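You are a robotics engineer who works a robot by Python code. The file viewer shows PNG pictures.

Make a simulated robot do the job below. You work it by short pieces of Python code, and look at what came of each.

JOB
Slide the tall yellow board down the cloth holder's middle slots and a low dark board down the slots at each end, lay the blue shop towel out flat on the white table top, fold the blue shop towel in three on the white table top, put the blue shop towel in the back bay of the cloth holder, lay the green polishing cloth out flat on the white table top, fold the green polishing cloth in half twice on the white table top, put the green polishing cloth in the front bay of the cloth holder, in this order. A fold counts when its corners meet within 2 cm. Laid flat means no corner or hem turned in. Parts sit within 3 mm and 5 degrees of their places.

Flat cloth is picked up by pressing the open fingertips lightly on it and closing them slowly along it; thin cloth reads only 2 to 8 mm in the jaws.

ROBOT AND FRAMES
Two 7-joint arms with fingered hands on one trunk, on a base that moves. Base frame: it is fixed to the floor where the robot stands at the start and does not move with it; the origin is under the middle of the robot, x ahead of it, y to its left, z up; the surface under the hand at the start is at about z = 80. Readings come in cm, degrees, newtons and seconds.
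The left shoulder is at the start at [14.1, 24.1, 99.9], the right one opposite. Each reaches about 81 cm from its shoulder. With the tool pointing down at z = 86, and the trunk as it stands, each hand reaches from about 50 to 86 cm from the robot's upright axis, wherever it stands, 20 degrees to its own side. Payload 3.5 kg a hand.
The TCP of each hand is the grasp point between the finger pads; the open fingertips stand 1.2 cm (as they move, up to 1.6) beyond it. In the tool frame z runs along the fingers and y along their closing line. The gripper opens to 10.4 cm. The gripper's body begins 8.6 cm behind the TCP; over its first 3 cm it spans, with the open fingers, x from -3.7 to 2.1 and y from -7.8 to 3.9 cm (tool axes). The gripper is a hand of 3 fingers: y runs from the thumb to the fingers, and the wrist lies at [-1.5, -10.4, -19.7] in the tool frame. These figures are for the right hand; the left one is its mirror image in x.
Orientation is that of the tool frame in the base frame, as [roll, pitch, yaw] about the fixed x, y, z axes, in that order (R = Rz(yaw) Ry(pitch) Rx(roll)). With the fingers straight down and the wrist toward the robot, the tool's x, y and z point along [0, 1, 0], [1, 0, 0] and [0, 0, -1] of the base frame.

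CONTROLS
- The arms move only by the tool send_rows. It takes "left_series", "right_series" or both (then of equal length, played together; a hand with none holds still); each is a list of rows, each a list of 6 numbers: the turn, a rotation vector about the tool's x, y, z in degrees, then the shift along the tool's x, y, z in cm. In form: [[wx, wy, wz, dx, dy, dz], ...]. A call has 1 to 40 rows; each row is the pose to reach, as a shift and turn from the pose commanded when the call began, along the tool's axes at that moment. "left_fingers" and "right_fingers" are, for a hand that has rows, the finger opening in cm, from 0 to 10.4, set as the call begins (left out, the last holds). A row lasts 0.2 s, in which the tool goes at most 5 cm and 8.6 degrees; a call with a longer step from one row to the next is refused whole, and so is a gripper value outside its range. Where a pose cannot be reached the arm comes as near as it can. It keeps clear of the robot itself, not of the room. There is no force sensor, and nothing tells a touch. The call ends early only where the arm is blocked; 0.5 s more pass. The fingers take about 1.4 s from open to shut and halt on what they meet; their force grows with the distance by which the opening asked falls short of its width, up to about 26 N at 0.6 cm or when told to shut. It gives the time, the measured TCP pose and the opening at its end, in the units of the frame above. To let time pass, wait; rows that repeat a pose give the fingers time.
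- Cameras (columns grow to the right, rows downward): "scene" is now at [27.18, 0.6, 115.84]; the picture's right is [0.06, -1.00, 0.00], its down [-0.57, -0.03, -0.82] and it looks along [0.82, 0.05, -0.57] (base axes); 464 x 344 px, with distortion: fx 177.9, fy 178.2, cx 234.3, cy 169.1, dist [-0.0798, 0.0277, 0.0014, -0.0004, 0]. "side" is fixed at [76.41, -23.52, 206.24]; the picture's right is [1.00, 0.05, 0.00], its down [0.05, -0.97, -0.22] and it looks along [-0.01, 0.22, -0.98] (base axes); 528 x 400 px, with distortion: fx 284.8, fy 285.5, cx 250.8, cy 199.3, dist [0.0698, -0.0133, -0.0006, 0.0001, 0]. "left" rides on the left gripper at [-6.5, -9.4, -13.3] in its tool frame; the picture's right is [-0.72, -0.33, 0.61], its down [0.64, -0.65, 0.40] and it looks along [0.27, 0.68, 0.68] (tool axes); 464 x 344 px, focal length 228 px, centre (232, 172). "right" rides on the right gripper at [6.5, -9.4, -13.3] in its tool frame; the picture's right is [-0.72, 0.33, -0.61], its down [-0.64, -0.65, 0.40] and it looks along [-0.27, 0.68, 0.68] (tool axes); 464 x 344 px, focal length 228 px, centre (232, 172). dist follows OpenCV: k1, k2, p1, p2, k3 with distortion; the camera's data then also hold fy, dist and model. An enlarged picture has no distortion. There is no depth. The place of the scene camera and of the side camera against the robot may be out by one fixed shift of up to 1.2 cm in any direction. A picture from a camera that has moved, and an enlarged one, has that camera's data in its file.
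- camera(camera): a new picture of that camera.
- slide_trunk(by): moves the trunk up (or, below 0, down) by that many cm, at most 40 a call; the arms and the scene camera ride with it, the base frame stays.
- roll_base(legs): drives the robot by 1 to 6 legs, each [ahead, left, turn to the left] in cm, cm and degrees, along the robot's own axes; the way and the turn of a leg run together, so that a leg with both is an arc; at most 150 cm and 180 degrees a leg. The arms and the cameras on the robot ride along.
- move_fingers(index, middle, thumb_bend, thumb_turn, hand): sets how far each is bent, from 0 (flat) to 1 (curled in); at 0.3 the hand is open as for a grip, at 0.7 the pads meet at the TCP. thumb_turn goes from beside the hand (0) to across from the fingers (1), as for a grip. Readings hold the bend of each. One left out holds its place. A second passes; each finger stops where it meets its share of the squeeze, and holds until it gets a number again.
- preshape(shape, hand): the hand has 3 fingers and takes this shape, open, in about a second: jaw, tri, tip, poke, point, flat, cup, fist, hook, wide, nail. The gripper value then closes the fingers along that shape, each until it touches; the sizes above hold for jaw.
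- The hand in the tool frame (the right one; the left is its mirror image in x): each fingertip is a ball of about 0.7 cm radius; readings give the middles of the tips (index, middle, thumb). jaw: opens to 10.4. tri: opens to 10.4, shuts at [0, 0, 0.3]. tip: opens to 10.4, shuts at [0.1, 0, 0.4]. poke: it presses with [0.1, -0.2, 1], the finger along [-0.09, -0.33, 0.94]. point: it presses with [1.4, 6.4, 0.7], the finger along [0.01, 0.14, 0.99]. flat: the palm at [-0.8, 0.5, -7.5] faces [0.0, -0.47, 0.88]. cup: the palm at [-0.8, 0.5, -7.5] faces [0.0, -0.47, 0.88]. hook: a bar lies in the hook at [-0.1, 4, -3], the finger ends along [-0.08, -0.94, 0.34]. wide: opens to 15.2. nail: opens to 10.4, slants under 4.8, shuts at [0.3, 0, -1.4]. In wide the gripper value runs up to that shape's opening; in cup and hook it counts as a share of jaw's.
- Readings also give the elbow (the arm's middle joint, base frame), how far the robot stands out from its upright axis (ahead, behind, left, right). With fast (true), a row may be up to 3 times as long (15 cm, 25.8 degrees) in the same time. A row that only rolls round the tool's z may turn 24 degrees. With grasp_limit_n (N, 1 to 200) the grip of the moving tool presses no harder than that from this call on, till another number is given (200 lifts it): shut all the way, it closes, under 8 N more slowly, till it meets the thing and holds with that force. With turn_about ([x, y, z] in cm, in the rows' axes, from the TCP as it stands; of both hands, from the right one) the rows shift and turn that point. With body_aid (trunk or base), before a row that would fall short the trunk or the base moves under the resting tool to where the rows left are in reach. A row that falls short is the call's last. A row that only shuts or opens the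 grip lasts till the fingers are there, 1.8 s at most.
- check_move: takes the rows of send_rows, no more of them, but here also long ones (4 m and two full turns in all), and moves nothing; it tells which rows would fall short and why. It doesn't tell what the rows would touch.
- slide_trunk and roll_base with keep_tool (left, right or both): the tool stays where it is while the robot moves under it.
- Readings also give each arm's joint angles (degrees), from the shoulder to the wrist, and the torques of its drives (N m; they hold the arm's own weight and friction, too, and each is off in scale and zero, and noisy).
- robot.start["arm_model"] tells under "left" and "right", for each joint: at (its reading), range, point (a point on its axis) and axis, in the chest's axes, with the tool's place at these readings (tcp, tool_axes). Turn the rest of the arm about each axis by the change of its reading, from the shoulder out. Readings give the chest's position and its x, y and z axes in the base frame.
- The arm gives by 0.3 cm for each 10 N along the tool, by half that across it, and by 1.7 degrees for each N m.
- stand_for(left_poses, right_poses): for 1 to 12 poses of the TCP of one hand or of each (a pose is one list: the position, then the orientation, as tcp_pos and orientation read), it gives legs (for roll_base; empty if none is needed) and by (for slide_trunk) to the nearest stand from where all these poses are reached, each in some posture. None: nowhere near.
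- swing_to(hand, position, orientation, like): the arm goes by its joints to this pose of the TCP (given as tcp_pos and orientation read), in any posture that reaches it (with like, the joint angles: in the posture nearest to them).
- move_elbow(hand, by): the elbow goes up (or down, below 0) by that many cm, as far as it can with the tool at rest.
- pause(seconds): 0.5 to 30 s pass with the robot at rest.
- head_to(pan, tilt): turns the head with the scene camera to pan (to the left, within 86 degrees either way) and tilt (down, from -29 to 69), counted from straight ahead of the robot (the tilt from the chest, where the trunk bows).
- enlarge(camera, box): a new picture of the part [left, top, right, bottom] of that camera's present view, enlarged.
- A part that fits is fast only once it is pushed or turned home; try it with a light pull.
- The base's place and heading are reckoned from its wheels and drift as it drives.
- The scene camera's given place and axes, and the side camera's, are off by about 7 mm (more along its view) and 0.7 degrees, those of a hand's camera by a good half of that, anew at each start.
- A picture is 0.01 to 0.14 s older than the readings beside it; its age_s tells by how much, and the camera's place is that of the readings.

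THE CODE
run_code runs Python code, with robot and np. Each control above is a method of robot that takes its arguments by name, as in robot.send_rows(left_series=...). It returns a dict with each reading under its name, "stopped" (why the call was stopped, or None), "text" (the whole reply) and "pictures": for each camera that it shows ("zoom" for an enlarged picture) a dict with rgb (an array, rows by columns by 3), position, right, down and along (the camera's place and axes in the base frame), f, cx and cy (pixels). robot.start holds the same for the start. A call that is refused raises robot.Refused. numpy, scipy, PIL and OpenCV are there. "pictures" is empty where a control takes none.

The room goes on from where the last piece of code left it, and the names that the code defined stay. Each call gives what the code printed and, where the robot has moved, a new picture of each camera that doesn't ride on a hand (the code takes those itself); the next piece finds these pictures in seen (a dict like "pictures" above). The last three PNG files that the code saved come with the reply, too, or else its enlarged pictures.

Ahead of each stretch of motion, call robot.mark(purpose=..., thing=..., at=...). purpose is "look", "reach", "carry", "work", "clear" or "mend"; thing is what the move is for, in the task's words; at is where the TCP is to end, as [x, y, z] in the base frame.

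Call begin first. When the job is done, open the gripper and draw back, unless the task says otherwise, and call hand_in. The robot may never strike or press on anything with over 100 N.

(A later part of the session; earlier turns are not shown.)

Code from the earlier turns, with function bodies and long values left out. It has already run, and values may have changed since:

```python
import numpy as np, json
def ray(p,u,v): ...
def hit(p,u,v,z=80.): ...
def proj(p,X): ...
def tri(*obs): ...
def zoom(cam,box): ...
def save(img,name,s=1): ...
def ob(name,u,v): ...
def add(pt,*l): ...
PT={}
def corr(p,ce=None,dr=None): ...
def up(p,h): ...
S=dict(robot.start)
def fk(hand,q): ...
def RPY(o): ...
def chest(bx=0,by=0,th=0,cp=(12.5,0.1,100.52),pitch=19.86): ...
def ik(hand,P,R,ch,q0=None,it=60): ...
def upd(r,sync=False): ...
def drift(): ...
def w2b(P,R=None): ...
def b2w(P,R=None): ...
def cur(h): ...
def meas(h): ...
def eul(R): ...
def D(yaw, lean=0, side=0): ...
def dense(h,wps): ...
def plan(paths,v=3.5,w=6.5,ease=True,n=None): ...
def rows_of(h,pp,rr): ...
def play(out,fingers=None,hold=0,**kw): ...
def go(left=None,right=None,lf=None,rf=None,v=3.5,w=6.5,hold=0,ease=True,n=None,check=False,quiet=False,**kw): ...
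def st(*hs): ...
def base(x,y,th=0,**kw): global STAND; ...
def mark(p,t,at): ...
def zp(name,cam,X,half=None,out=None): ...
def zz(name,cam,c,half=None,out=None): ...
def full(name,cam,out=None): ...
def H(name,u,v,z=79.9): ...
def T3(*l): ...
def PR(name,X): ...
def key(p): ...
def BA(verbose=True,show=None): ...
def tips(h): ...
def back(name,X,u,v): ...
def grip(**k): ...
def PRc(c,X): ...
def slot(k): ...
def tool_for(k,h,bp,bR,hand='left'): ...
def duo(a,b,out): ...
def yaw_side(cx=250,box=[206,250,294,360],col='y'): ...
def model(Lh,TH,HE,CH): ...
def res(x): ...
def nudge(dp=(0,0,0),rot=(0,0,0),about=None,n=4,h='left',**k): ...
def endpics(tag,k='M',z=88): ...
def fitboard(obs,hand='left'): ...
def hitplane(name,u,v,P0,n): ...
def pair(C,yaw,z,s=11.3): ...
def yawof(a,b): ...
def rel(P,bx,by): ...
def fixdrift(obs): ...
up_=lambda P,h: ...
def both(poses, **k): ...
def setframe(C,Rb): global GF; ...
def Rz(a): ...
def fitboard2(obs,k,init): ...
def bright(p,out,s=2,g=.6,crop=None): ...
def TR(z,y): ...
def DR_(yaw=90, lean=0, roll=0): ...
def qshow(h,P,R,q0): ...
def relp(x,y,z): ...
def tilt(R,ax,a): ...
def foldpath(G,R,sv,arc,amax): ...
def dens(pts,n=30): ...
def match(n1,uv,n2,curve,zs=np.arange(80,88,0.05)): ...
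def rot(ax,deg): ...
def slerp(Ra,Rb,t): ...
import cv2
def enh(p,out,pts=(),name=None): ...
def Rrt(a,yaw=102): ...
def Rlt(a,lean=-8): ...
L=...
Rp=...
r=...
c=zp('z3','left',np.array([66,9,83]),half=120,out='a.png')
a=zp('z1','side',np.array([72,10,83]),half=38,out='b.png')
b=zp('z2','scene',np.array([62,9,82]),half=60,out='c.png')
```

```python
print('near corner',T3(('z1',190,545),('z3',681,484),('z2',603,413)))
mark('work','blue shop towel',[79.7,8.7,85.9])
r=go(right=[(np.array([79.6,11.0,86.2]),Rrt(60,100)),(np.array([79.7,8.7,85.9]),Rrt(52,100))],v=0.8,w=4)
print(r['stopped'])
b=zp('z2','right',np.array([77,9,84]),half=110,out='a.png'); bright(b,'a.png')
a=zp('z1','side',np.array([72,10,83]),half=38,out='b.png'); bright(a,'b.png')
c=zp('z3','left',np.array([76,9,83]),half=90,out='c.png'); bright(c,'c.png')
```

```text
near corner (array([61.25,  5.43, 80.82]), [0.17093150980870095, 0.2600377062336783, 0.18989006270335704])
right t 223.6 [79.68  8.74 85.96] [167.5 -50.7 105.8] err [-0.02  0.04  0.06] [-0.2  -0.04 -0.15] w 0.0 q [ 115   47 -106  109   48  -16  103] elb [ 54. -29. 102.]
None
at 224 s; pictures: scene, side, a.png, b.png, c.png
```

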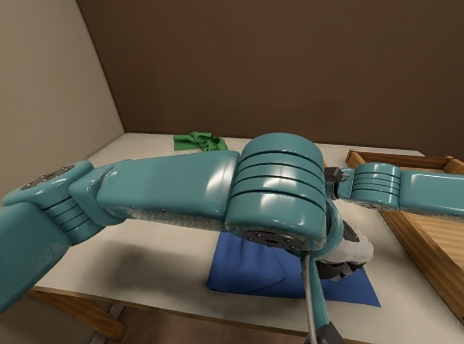

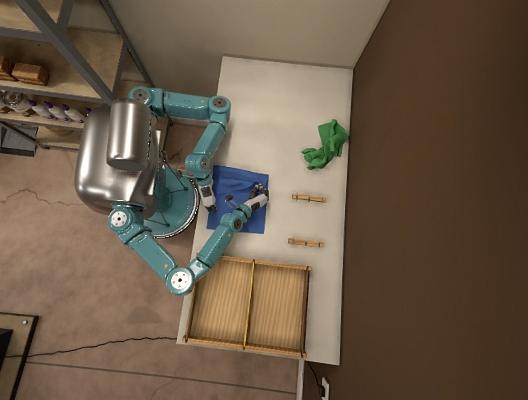

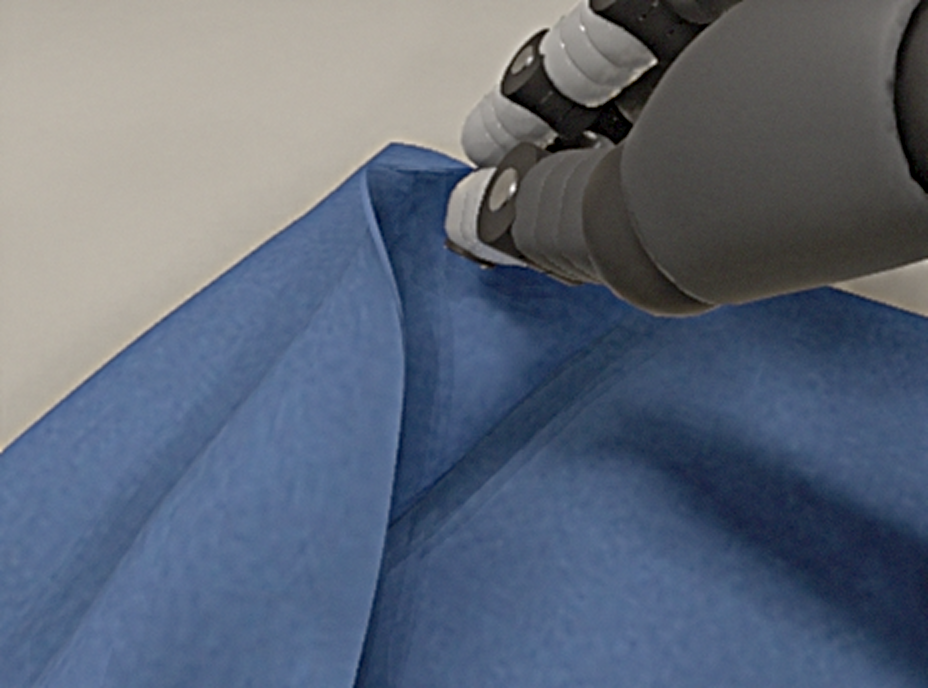

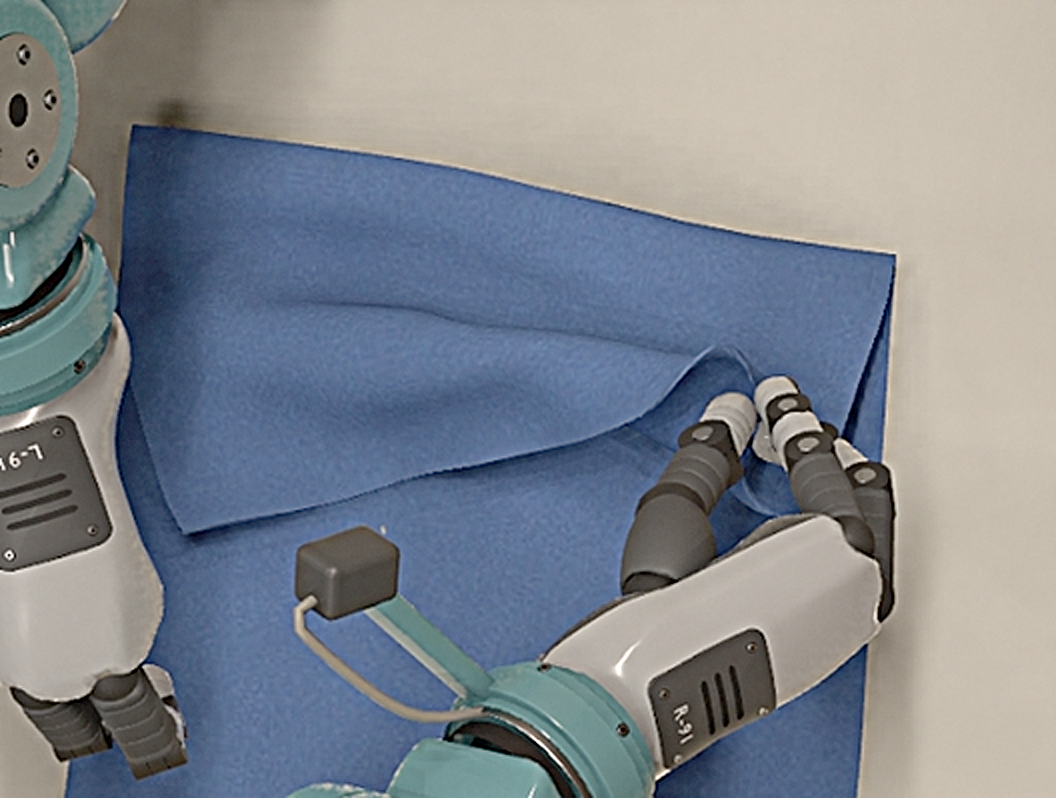

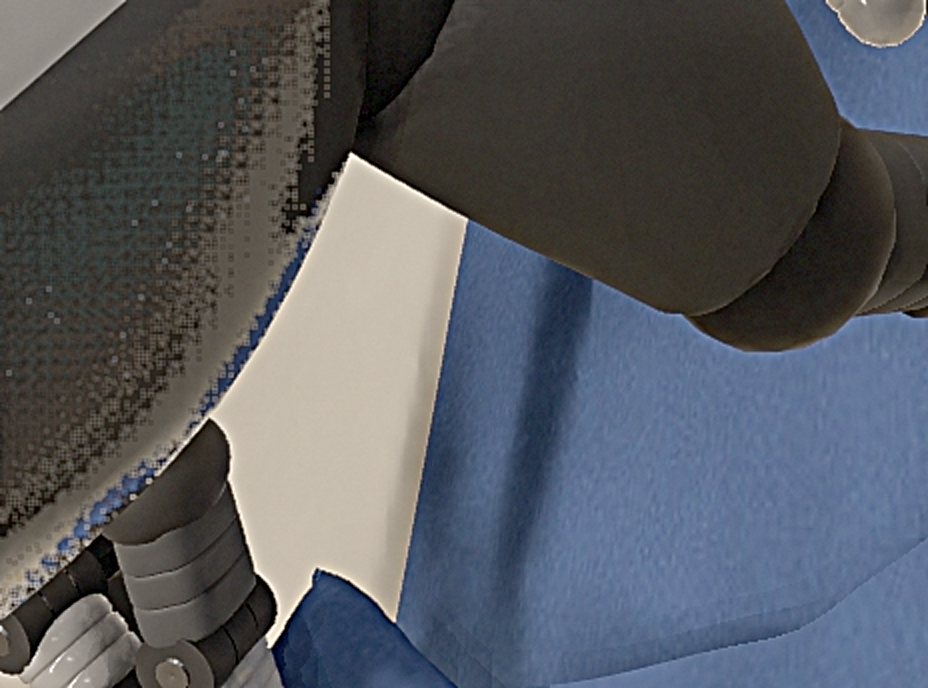

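```python
print('far crease',H('z1',895,255,81.5))
mark('work','blue shop towel',[79.2,14.2,86.0])
r=go(right=[(np.array([79.4,11.8,86.6]),Rrt(54,100)),(np.array([79.2,14.2,86.0]),Rrt(56,100))],v=0.9,w=4)
print(r['stopped'])
b=zp('z2','right',np.array([77,12,84]),half=110,out='a.png'); bright(b,'a.png')
a=zp('z1','side',np.array([72,10,83]),half=38,out='b.png'); bright(a,'b.png')
```

```text
far crease [83.81 16.06 81.5 ]
right t 225.7 [79.32 14.31 86.  ] [166.3 -54.6 107. ] err [0.12 0.11 0.  ] [-0.25  0.37  0.1 ] w 0.0 q [104  41 -94 108  38 -22 111] elb [ 56. -27.  98.]
None
at 226 s; pictures: scene, side, a.png, b.png
```

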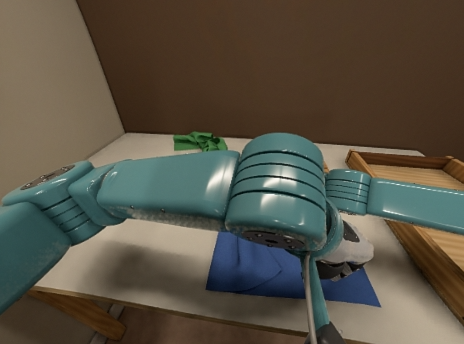

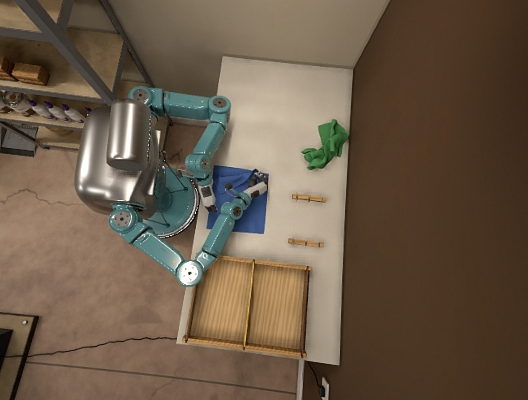

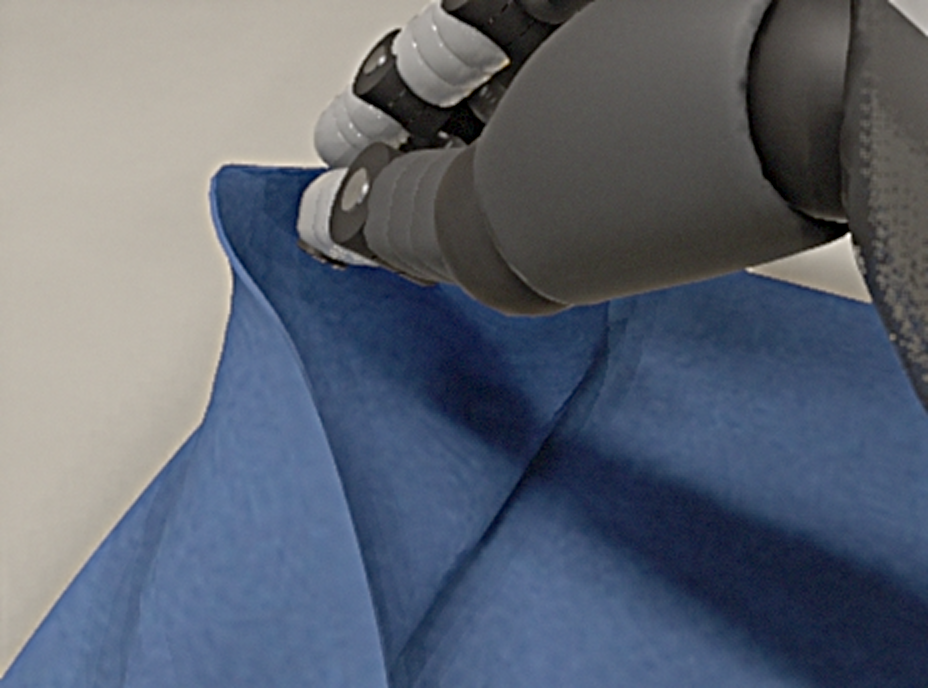

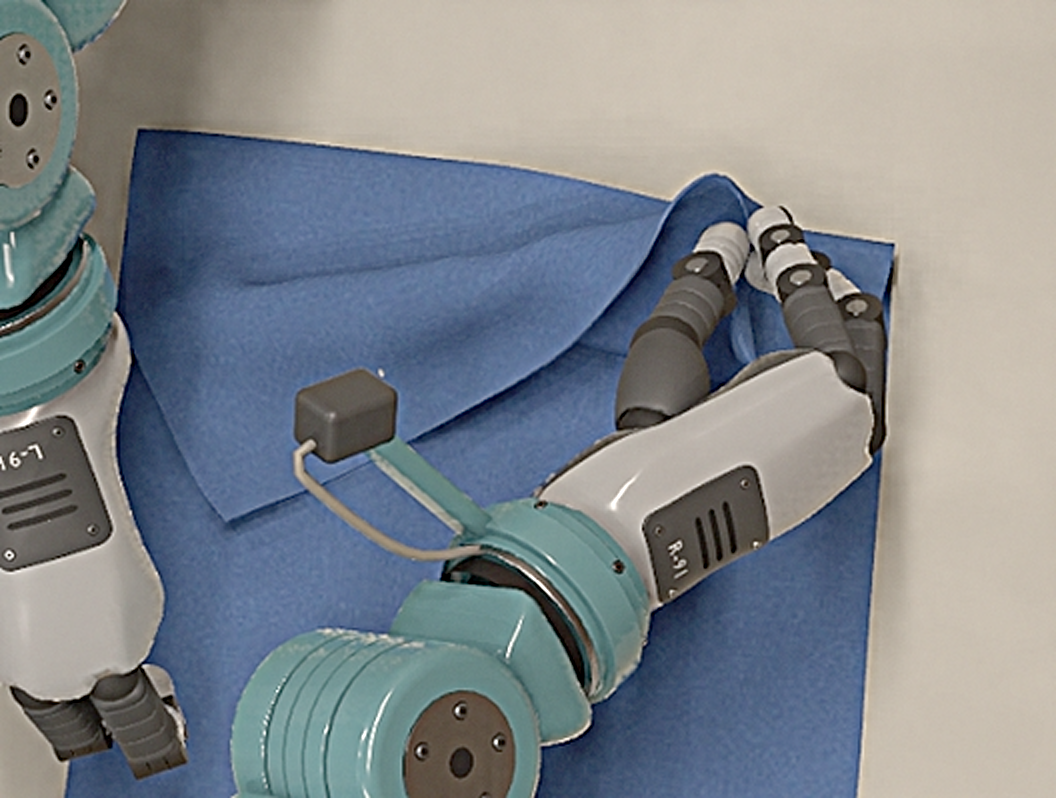

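```python
mark('work','blue shop towel',[80.0,9.2,85.4])
r=go(right=[(np.array([80.0,9.2,85.4]),Rrt(56,100))],v=1.2,w=4)
mark('clear','blue shop towel',[82,0,89])
r=go(right=[(np.array([80.2,7.5,85.3]),Rrt(55,100)),(np.array([80.8,3,86.3]),Rrt(45,100)),(np.array([82,0,89.5]),Rrt(25,105))],v=1.2,w=5,rf=4.5)
print(r['stopped'])
b=zp('z2','right',np.array([78,7,82]),half=120,out='a.png'); bright(b,'a.png')
a=zp('z1','side',np.array([72,8,82]),half=42,out='b.png'); bright(a,'b.png')
```

```text
right t 227.5 [79.93  9.24 85.42] [166.2 -54.7 106.9] err [-0.07  0.04  0.02] [-0.14  0.34 -0.08] w 0.0 q [ 108   48 -101  107   45  -14  104] elb [ 54. -30.  99.]
STOPPED: stopped in row 1 (right hand): the arm was blocked; the commanded pose is now the measured one
t: 229.5
left_tcp_pos: [58.75, 2.51, 85.91]
left_orientation: [179.2, -2.8, 20.9]
left_gripper_width: 2.66
left_shape: jaw
left_bend: [0.6, 0.6, 0.6, 1.0]
left_fingertips: [[-0.56, 2.0, 0.38], [1.01, 2.05, 0.39], [-0.01, -2.15, 0.25]]
left_joint angles: [102.3, 5.1, -73.3, 114.2, 65.1, -78.6, 35.9]
left_joint torques: [12.65, -0.67, 6.09, 0.21, -0.3, 0.52, 0.05]
left_elbow: [60.63, 38.93, 97.03]
right_tcp_pos: [79.1, 11.03, 85.56]
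right_orientation: [166.3, -54.6, 107.6]
right_gripper_width: 2.55
right_shape: jaw
right_bend: [0.56, 0.58, 0.58, 1.0]
right_fingertips: [[0.56, 2.38, 0.51], [-1.05
right t 229.5 [79.94  9.18 85.56] [166.3 -54.6 106.8] err [0. 0. 0.] [0. 0. 0.] w 2.55 q [ 82  46 -66 108  62 -31  73] elb [ 52. -29.  91.]
stopped in row 1 (right hand): the arm was blocked; the commanded pose is now the measured one
at 230 s; pictures: scene, side, a.png, b.png
```

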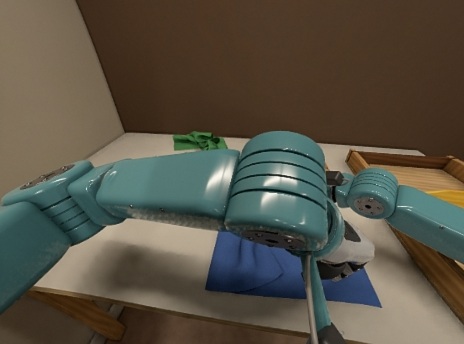

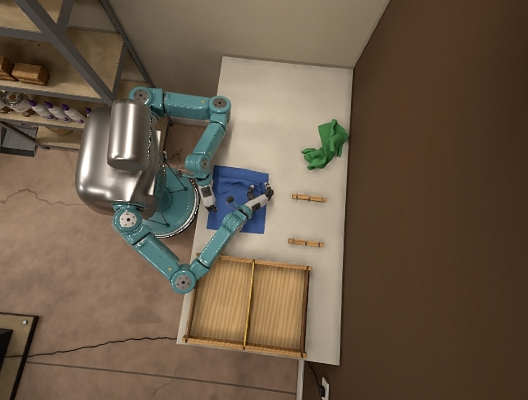

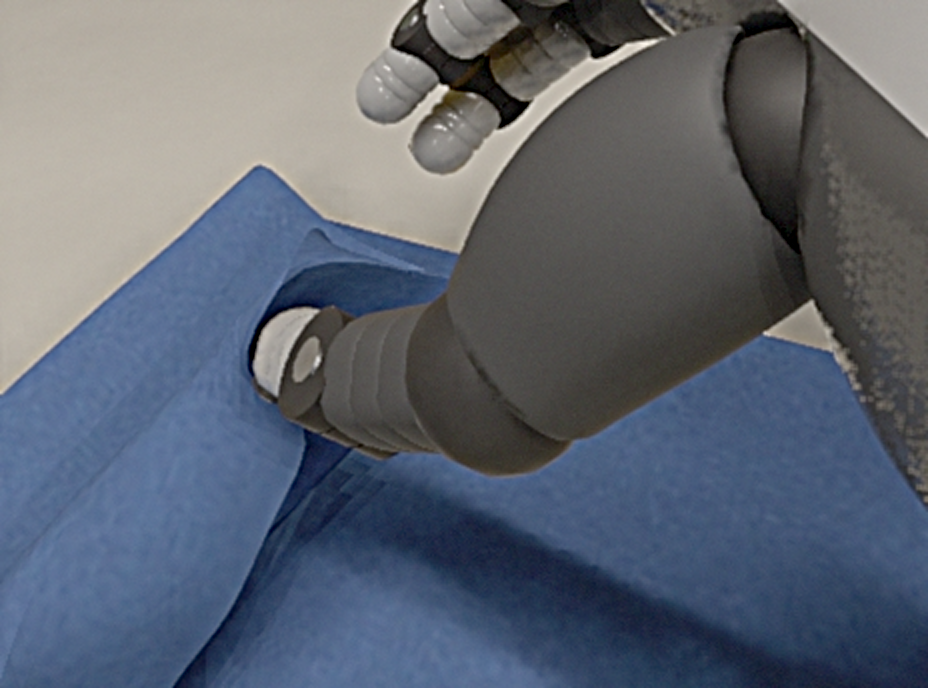

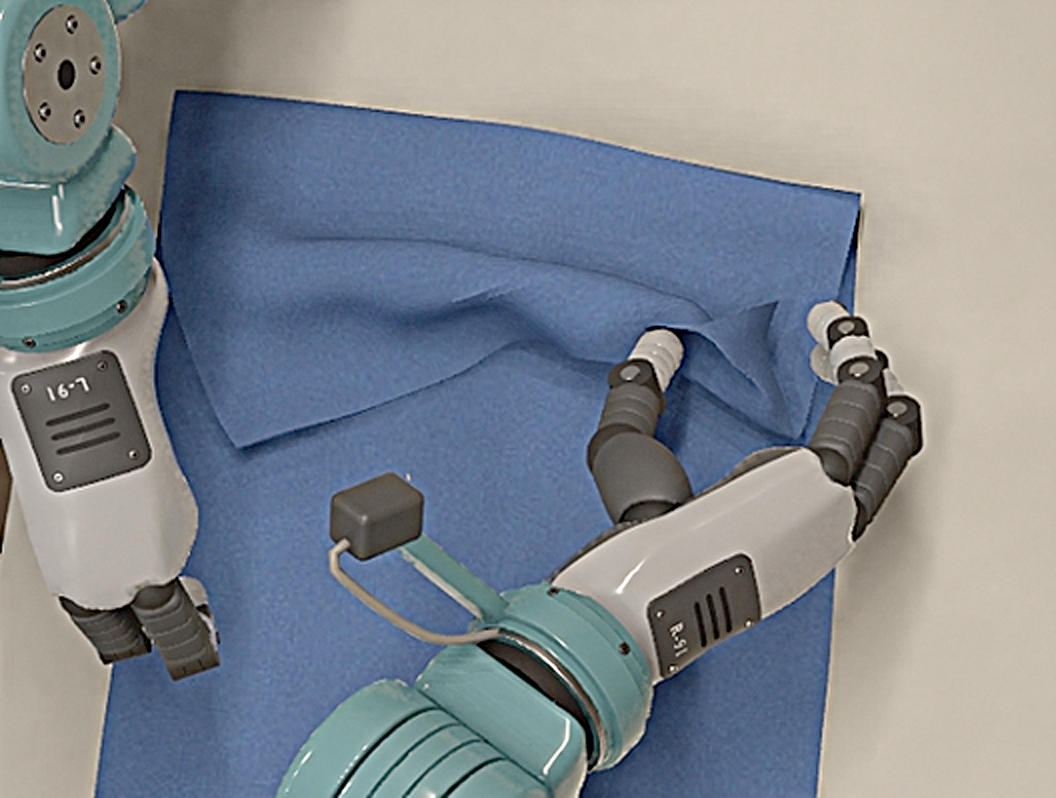

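```python
print(S['right_joint torques'],S['right_elbow'])
a=zp('z1','side',np.array([75,-38,86]),half=72,out='a.png')
im=cv2.imread('a.png')
for k in ('LF','LM','LB','RF','RM','RB'):
    u,v=PR('z1',PT[k]).ravel(); cv2.circle(im,(int(u),int(v)),2,(0,0,255),-1); print(k,round(u),round(v))
cv2.imwrite('a.png',im)
b=full('c1','scene',out='b.png')
```

```text
[11.62, 2.04, 6.31, 2.3, -0.21, 1.03, 0.14] [52.02, -28.9, 90.62]
LF 214 65
LM 607 113
LB 1003 161
RF 117 694
RM 534 747
RB 956 801
at 230 s; pictures: a.png, b.png
```

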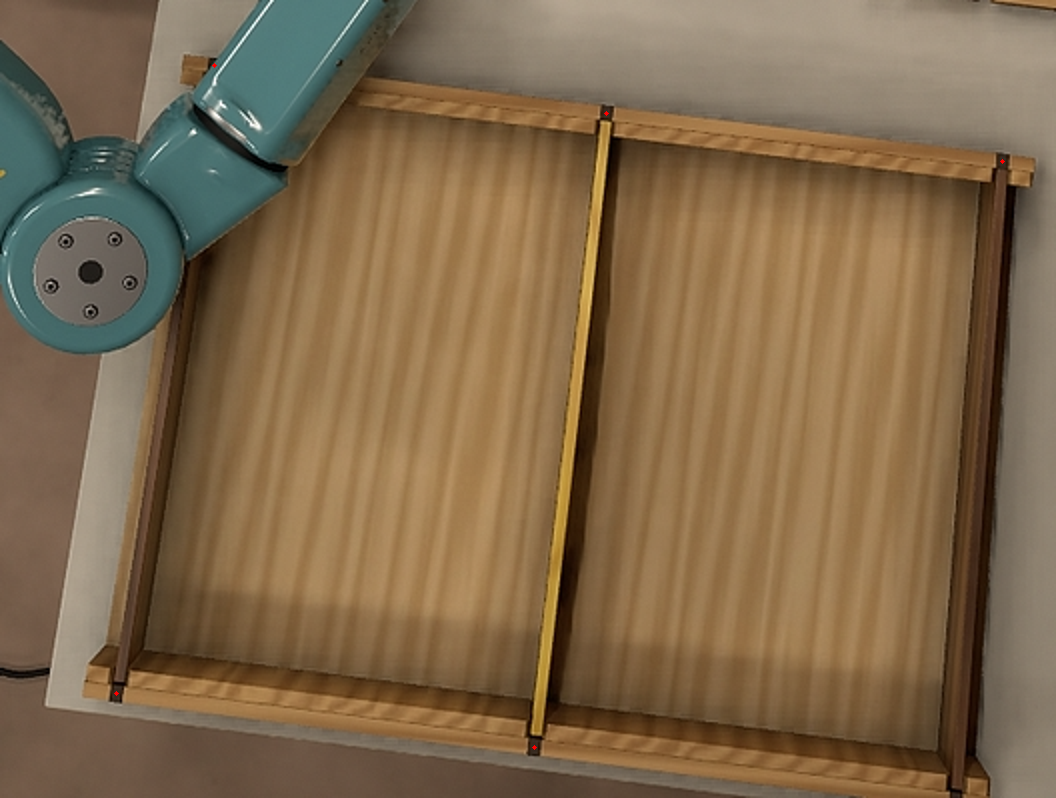

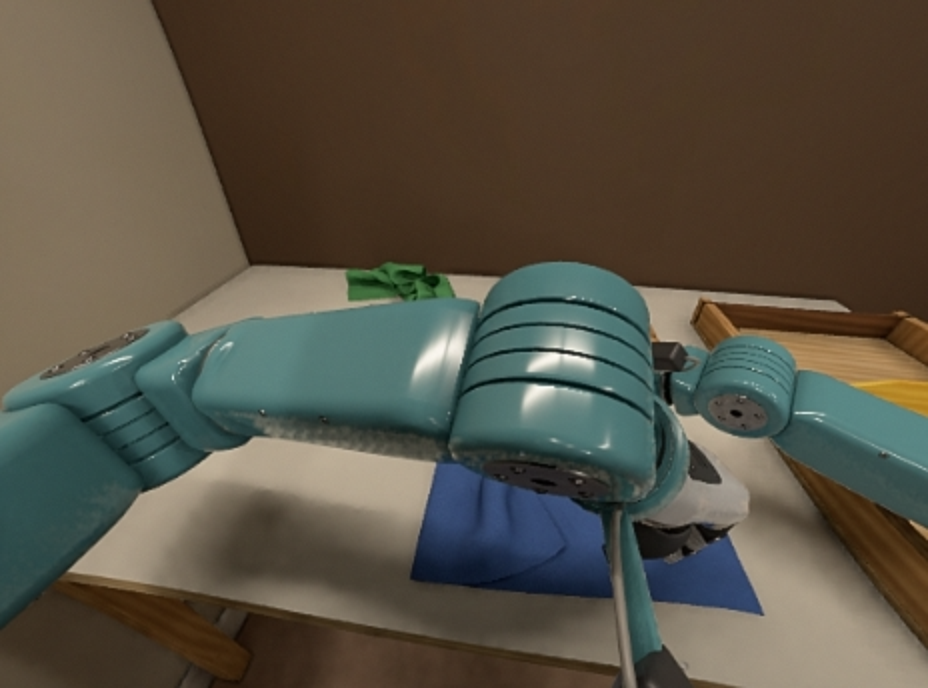

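```python
mark('clear','blue shop towel',[81,1,89])
r=go(right=[(np.array([80.0,9.0,86.0]),Rrt(42,100)),(np.array([80.2,6.0,86.3]),Rrt(25,102)),(np.array([81,1,88.5]),Rrt(8,110))],v=1.2,w=5,rf=4.5)
print(r['stopped'])
b=zp('z2','right',np.array([78,7,82]),half=120,out='a.png'); bright(b,'a.png')
a=zp('z1','side',np.array([72,8,82]),half=42,out='b.png'); bright(a,'b.png')
```

```text
right t 232.8 [80.98  1.1  88.37] [176.9  -7.5 110. ] err [-0.02  0.1  -0.13] [ 0.1  -0.33 -0.22] w 4.47 q [107  42 -73 103  70 -70  44] elb [ 56. -27. 100.]
None
at 233 s; pictures: scene, side, a.png, b.png
```

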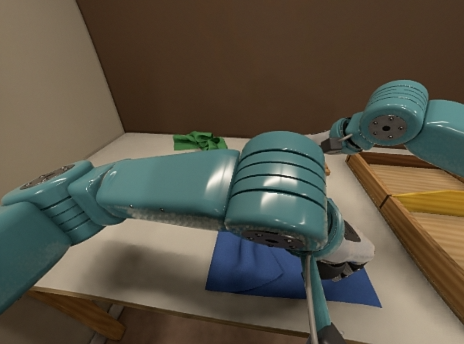

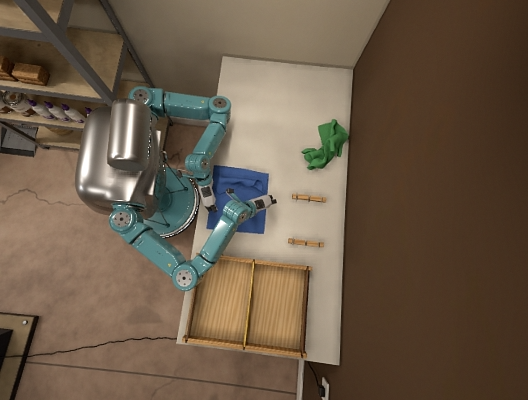

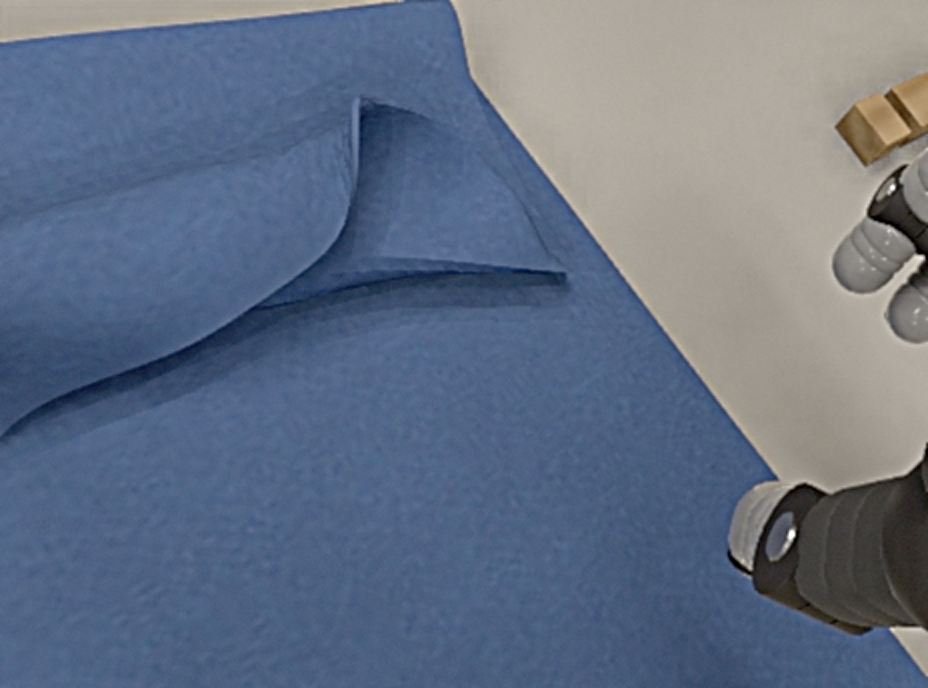

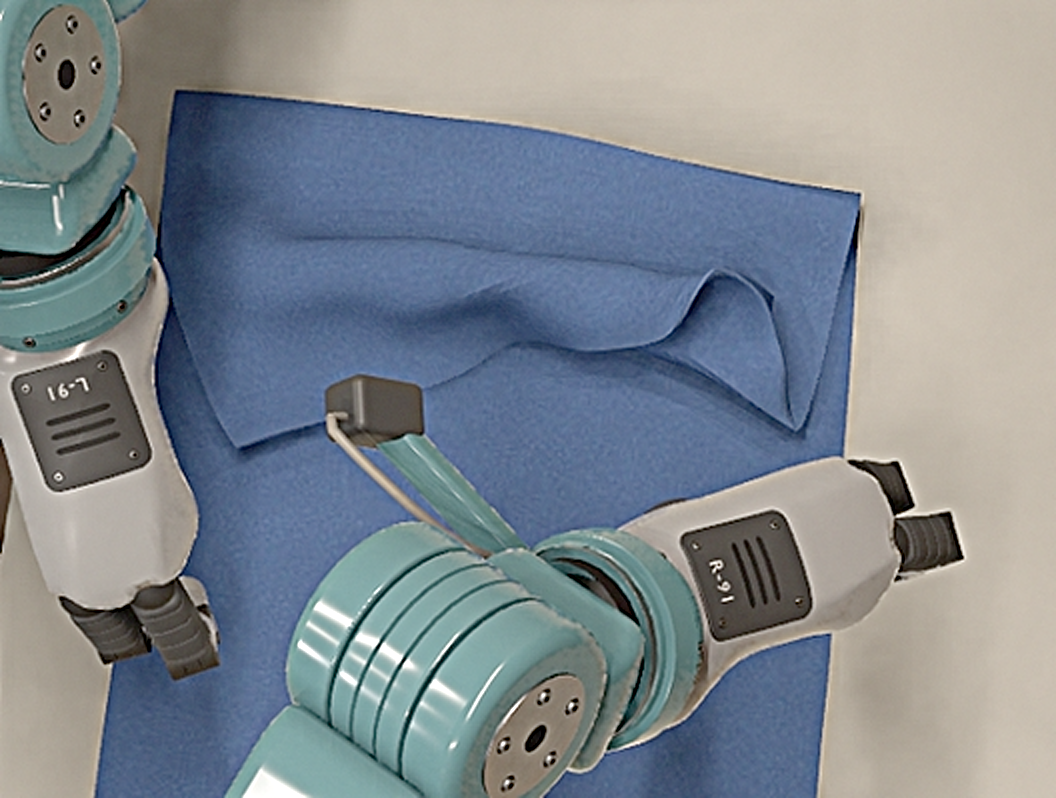

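```python
b=zp('z4','right',np.array([78.5,11,82.5]),half=55,out='a.png'); enh(b,'a.png')
a=zp('z5','side',np.array([78.5,11,82.5]),half=16,out='b.png'); enh(a,'b.png')
c=zp('z6','left',np.array([66,8,81]),half=110,out='c.png'); enh(c,'c.png')
```

```text
at 233 s; pictures: a.png, b.png, c.png
```

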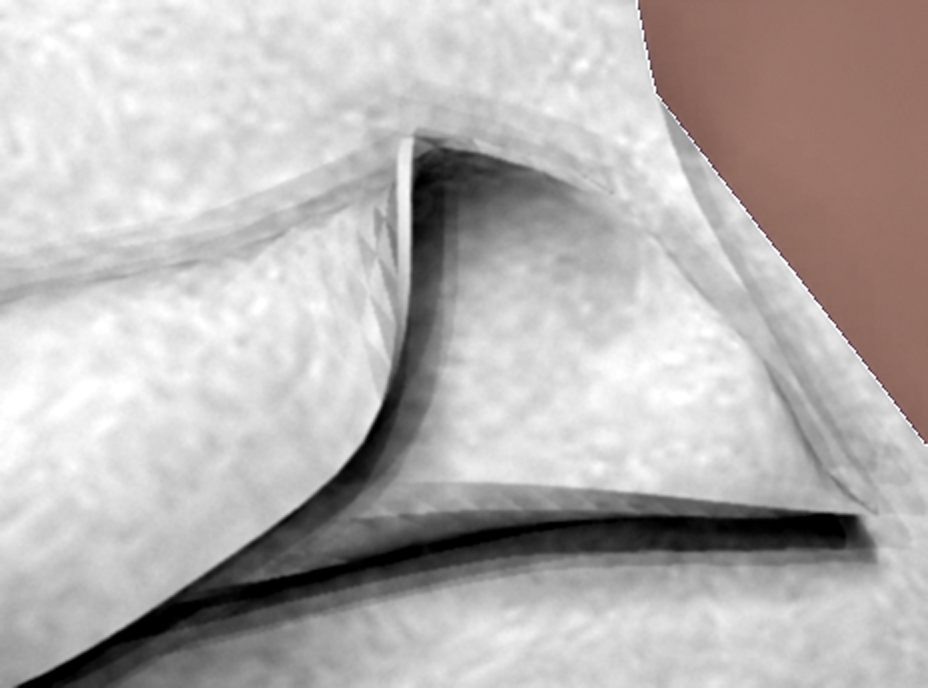

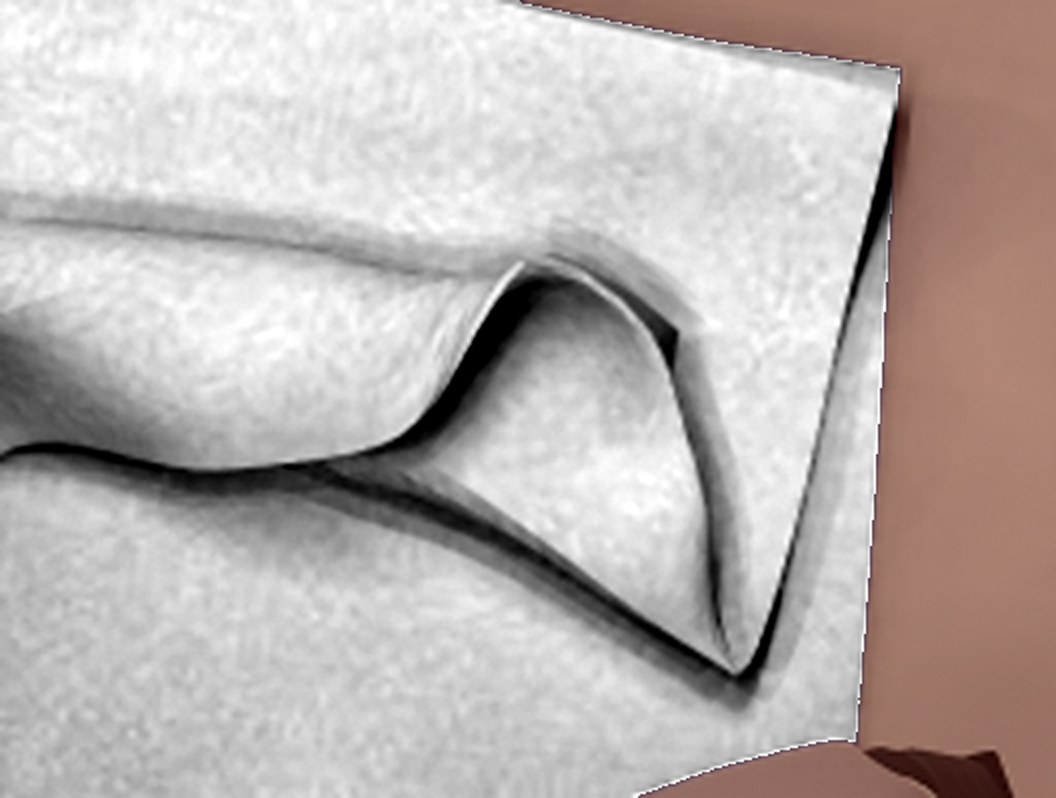

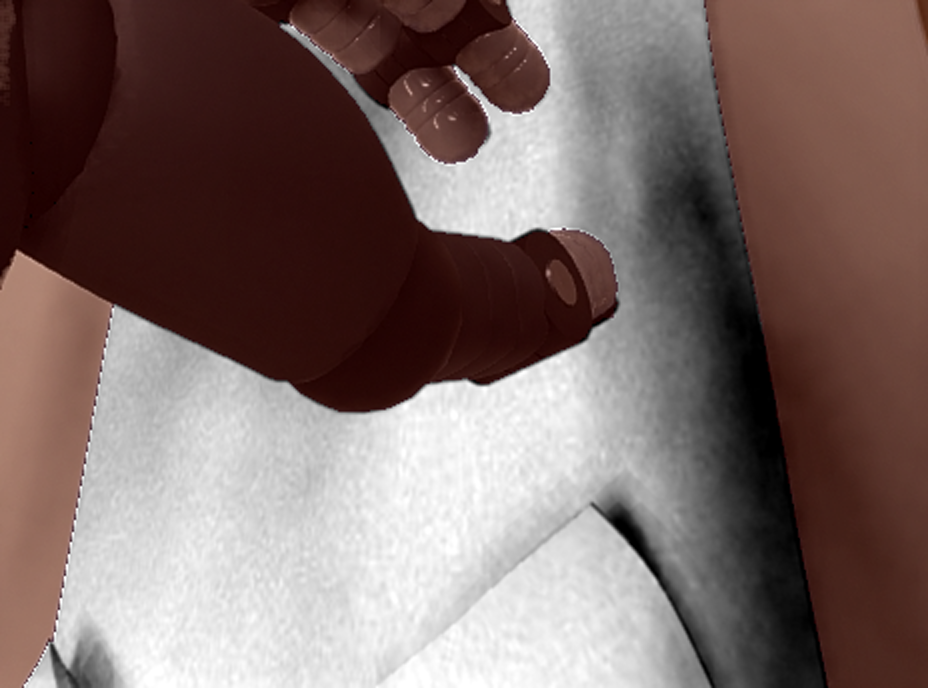

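```python
print('tip',T3(('z5',678,332),('z4',612,192)))
print('peak',T3(('z5',525,262),('z4',412,135)))
print('crease end',T3(('z5',738,672),('z4',875,512)))
Rc=[(20,686),(180,595),(300,505),(370,435),(405,330),(412,135),(480,150),(612,192)]
for uv in [(60,445),(220,470),(380,445),(440,385),(470,330),(500,285),(570,262),(620,295)]: print(uv,match('z5',uv,'z4',Rc,zs=np.arange(80,87,0.05)))
Rc=[(412,140),(500,160),(600,200),(660,245),(760,350),(820,460),(875,512)]
for uv in [(600,285),(650,325),(680,400),(705,500),(715,590)]: print('side',uv,match('z5',uv,'z4',Rc,zs=np.arange(80,87,0.05)))
print('near',T3(('z1',238,448),('z6',593,503)))
for uv in [(380,680),(660,580),(712,686)]: print(H('z6',*uv,80.7).round(2))
for uv in [(238,448),(325,420),(430,385),(520,345),(200,370),(175,310),(176,91),(860,194),(520,127),(845,455),(108,665)]: print(uv,H('z1',*uv,80.7).round(2))
```

```text
tip (array([80.77, 11.99, 82.75]), [0.08719627934061654, 0.08719627934061974])
peak (array([78.55, 12.49, 84.34]), [0.03060246802134341, 0.030602468021317362])
crease end (array([81.84,  7.58, 81.  ]), [0.061032030177600574, 0.06103203017760337])
(60, 445) (array([72.33,  8.85, 86.95]), np.float64(164.7))
(220, 470) (array([74.38, 10.28, 80.85]), np.float64(0.7))
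(380, 445) (array([76.64,  9.88, 84.  ]), np.float64(1.0))
(440, 385) (array([77.43, 10.7 , 84.3 ]), np.float64(2.0))
(470, 330) (array([77.8 , 10.84, 86.6 ]), np.float64(0.7))
(500, 285) (array([78.19, 11.92, 85.2 ]), np.float64(0.2))
(570, 262) (array([79.17, 12.82, 83.45]), np.float64(0.7))
(620, 295) (array([79.9 , 12.46, 83.15]), np.float64(0.9))
side (600, 285) (array([79.61, 12.56, 83.25]), np.float64(1.5))
side (650, 325) (array([80.34, 12.15, 82.8 ]), np.float64(1.5))
side (680, 400) (array([80.81, 11.08, 82.8 ]), np.float64(0.4))
side (705, 500) (array([81.23,  9.78, 82.3 ]), np.float64(2.1))
side (715, 590) (array([81.45,  8.68, 81.55]), np.float64(1.3))
near (array([61.88,  6.04, 81.56]), [0.16561412118192964, 0.16561412118193042])
[68.85  8.96 80.7 ]
[61.21  7.51 80.7 ]
[60.41  9.11 80.7 ]
(238, 448) [61.72  6.08 80.7 ]
(325, 420) [64.78  7.28 80.7 ]
(430, 385) [68.49  8.77 80.7 ]
(520, 345) [71.66 10.43 80.7 ]
(200, 370) [60.13  8.92 80.7 ]
(175, 310) [59.06 11.12 80.7 ]
(176, 91) [58.45 19.49 80.7 ]
(860, 194) [83.79 16.77 80.7 ]
(520, 127) [71.2  18.73 80.7 ]
(845, 455) [83.59  6.9  80.7 ]
(108, 665) [57.68 -2.07 80.7 ]
at 233 s; pictures: none, as the robot has not moved
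```

```python
R3=D(154); G3=np.array([78.7,9.55,82.4])
path=[(np.array([79.6,6.5,88.0]),D(140)),(up_(G3,4.3),R3),(G3,R3)]
r=go(right=path,v=1.6,w=6,check=True)
if 'every row' in r['text']:
    mark('mend','blue shop towel',G3)
    r=go(right=path,v=1.6,w=6,rf=8)
    print(r['stopped'],tips('right'))
    b=zp('z2','right',np.array([79,11,82]),half=90,out='a.png'); bright(b,'a.png')
    a=zp('z1','side',np.array([72,8,82]),half=42,out='b.png'); bright(a,'b.png')
```

```text
check 13 every row is in reach
right fingertips at the last pose, as now bent (base frame): [[78.6, 14.3, 82.0], [80.1, 13.5, 82.0], [76.6, 8.5, 82.1]]
right t 235.8 [78.7   9.44 82.38] [179.9   0.1 154. ] err [ 0.   -0.11 -0.02] [ 0.05 -0.13  0.  ] w 7.77 q [102  29 -75  90  86 -64  -5] elb [ 59. -21.  97.]
None [[80.2  13.95 81.97]
 [81.74 13.23 82.02]
 [76.62  5.13 82.07]]
at 236 s; pictures: scene, side, a.png, b.png
```

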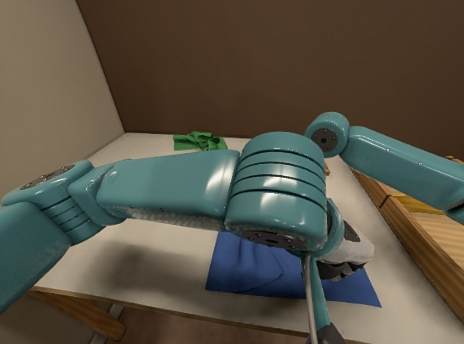

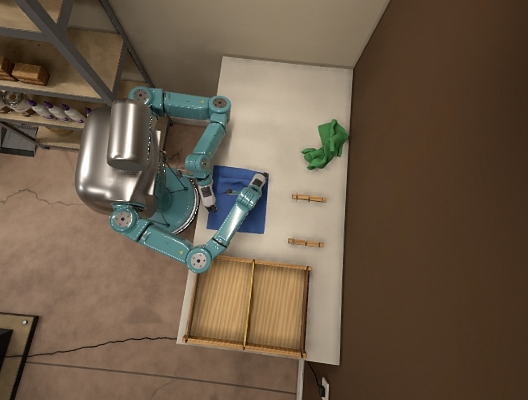

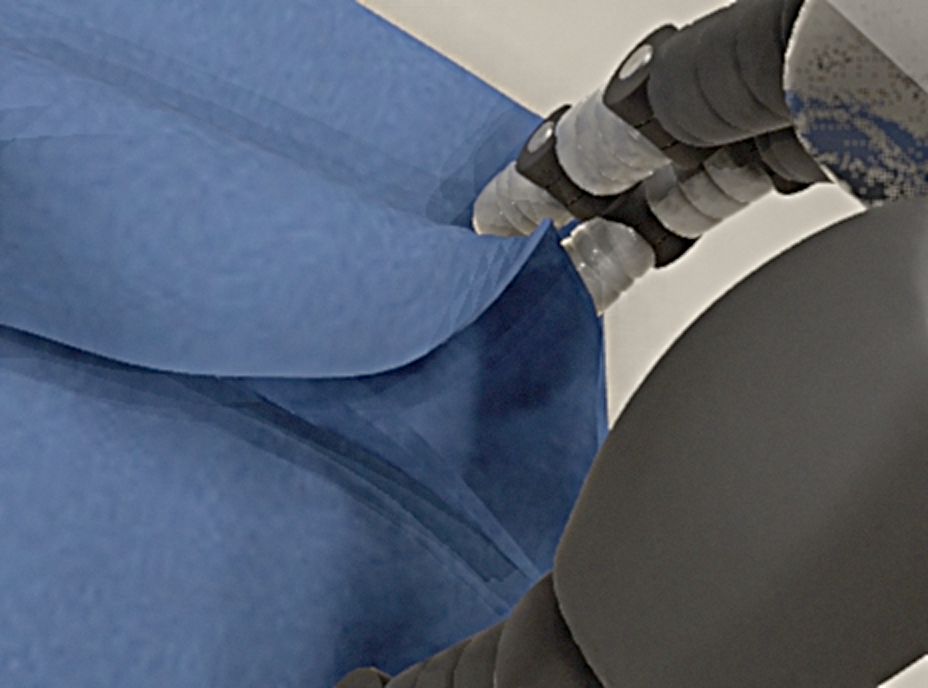

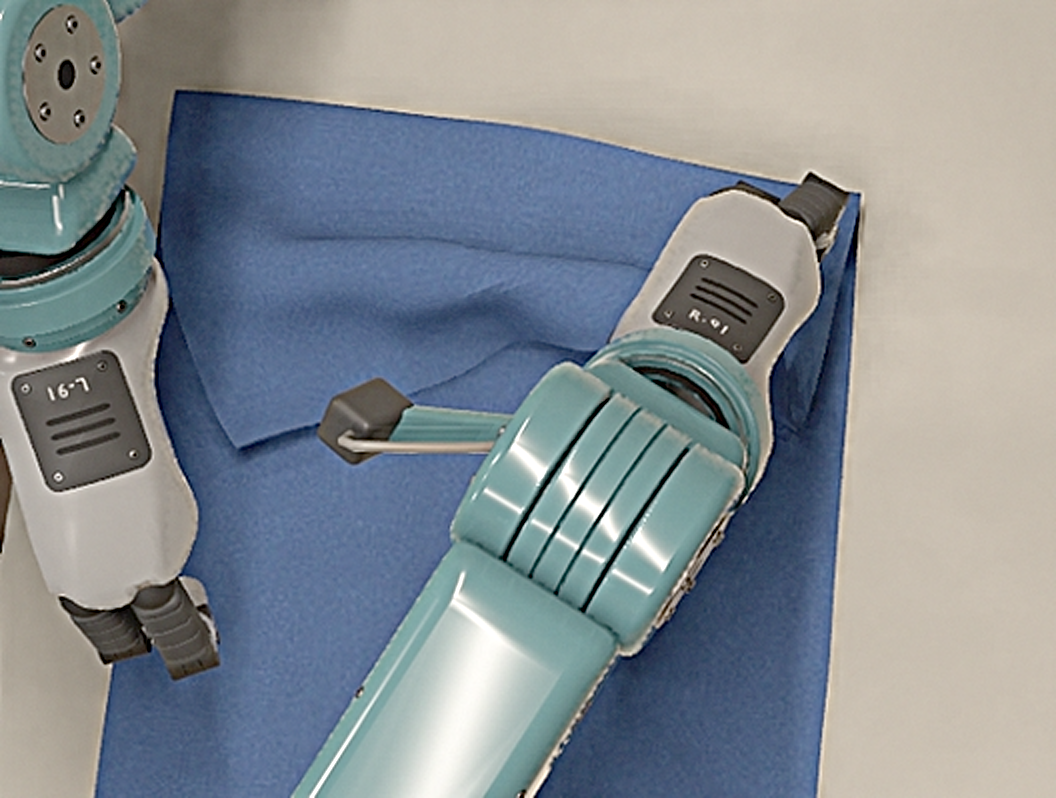

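```python
r=go(right=[(G3+[0.25,0.45,0.1],R3)],n=8,rf=0,grasp_limit_n=7.5)
print(S['right_fingertips'],S['right_gripper_width'])
b=zp('z2','right',np.array([79,10,82.5]),half=80,out='a.png'); bright(b,'a.png')
a=zp('z1','side',np.array([72,8,82]),half=42,out='b.png'); bright(a,'b.png')
c=zp('z3','left',np.array([72,8,82]),half=110,out='c.png'); bright(c,'c.png')
```

```text
right t 240.1 [78.94 10.12 82.49] [179.9   0.1 154. ] err [-0.01  0.12 -0.01] [ 0.05 -0.13  0.  ] w 0.0 q [102  27 -75  89  86 -64  -5] elb [ 59. -21.  97.]
[[0.62, 0.34, 0.44], [-1.03, 0.17, 0.44], [0.01, -1.02, 0.4]] 0.0
at 247 s; pictures: scene, side, a.png, b.png, c.png
```

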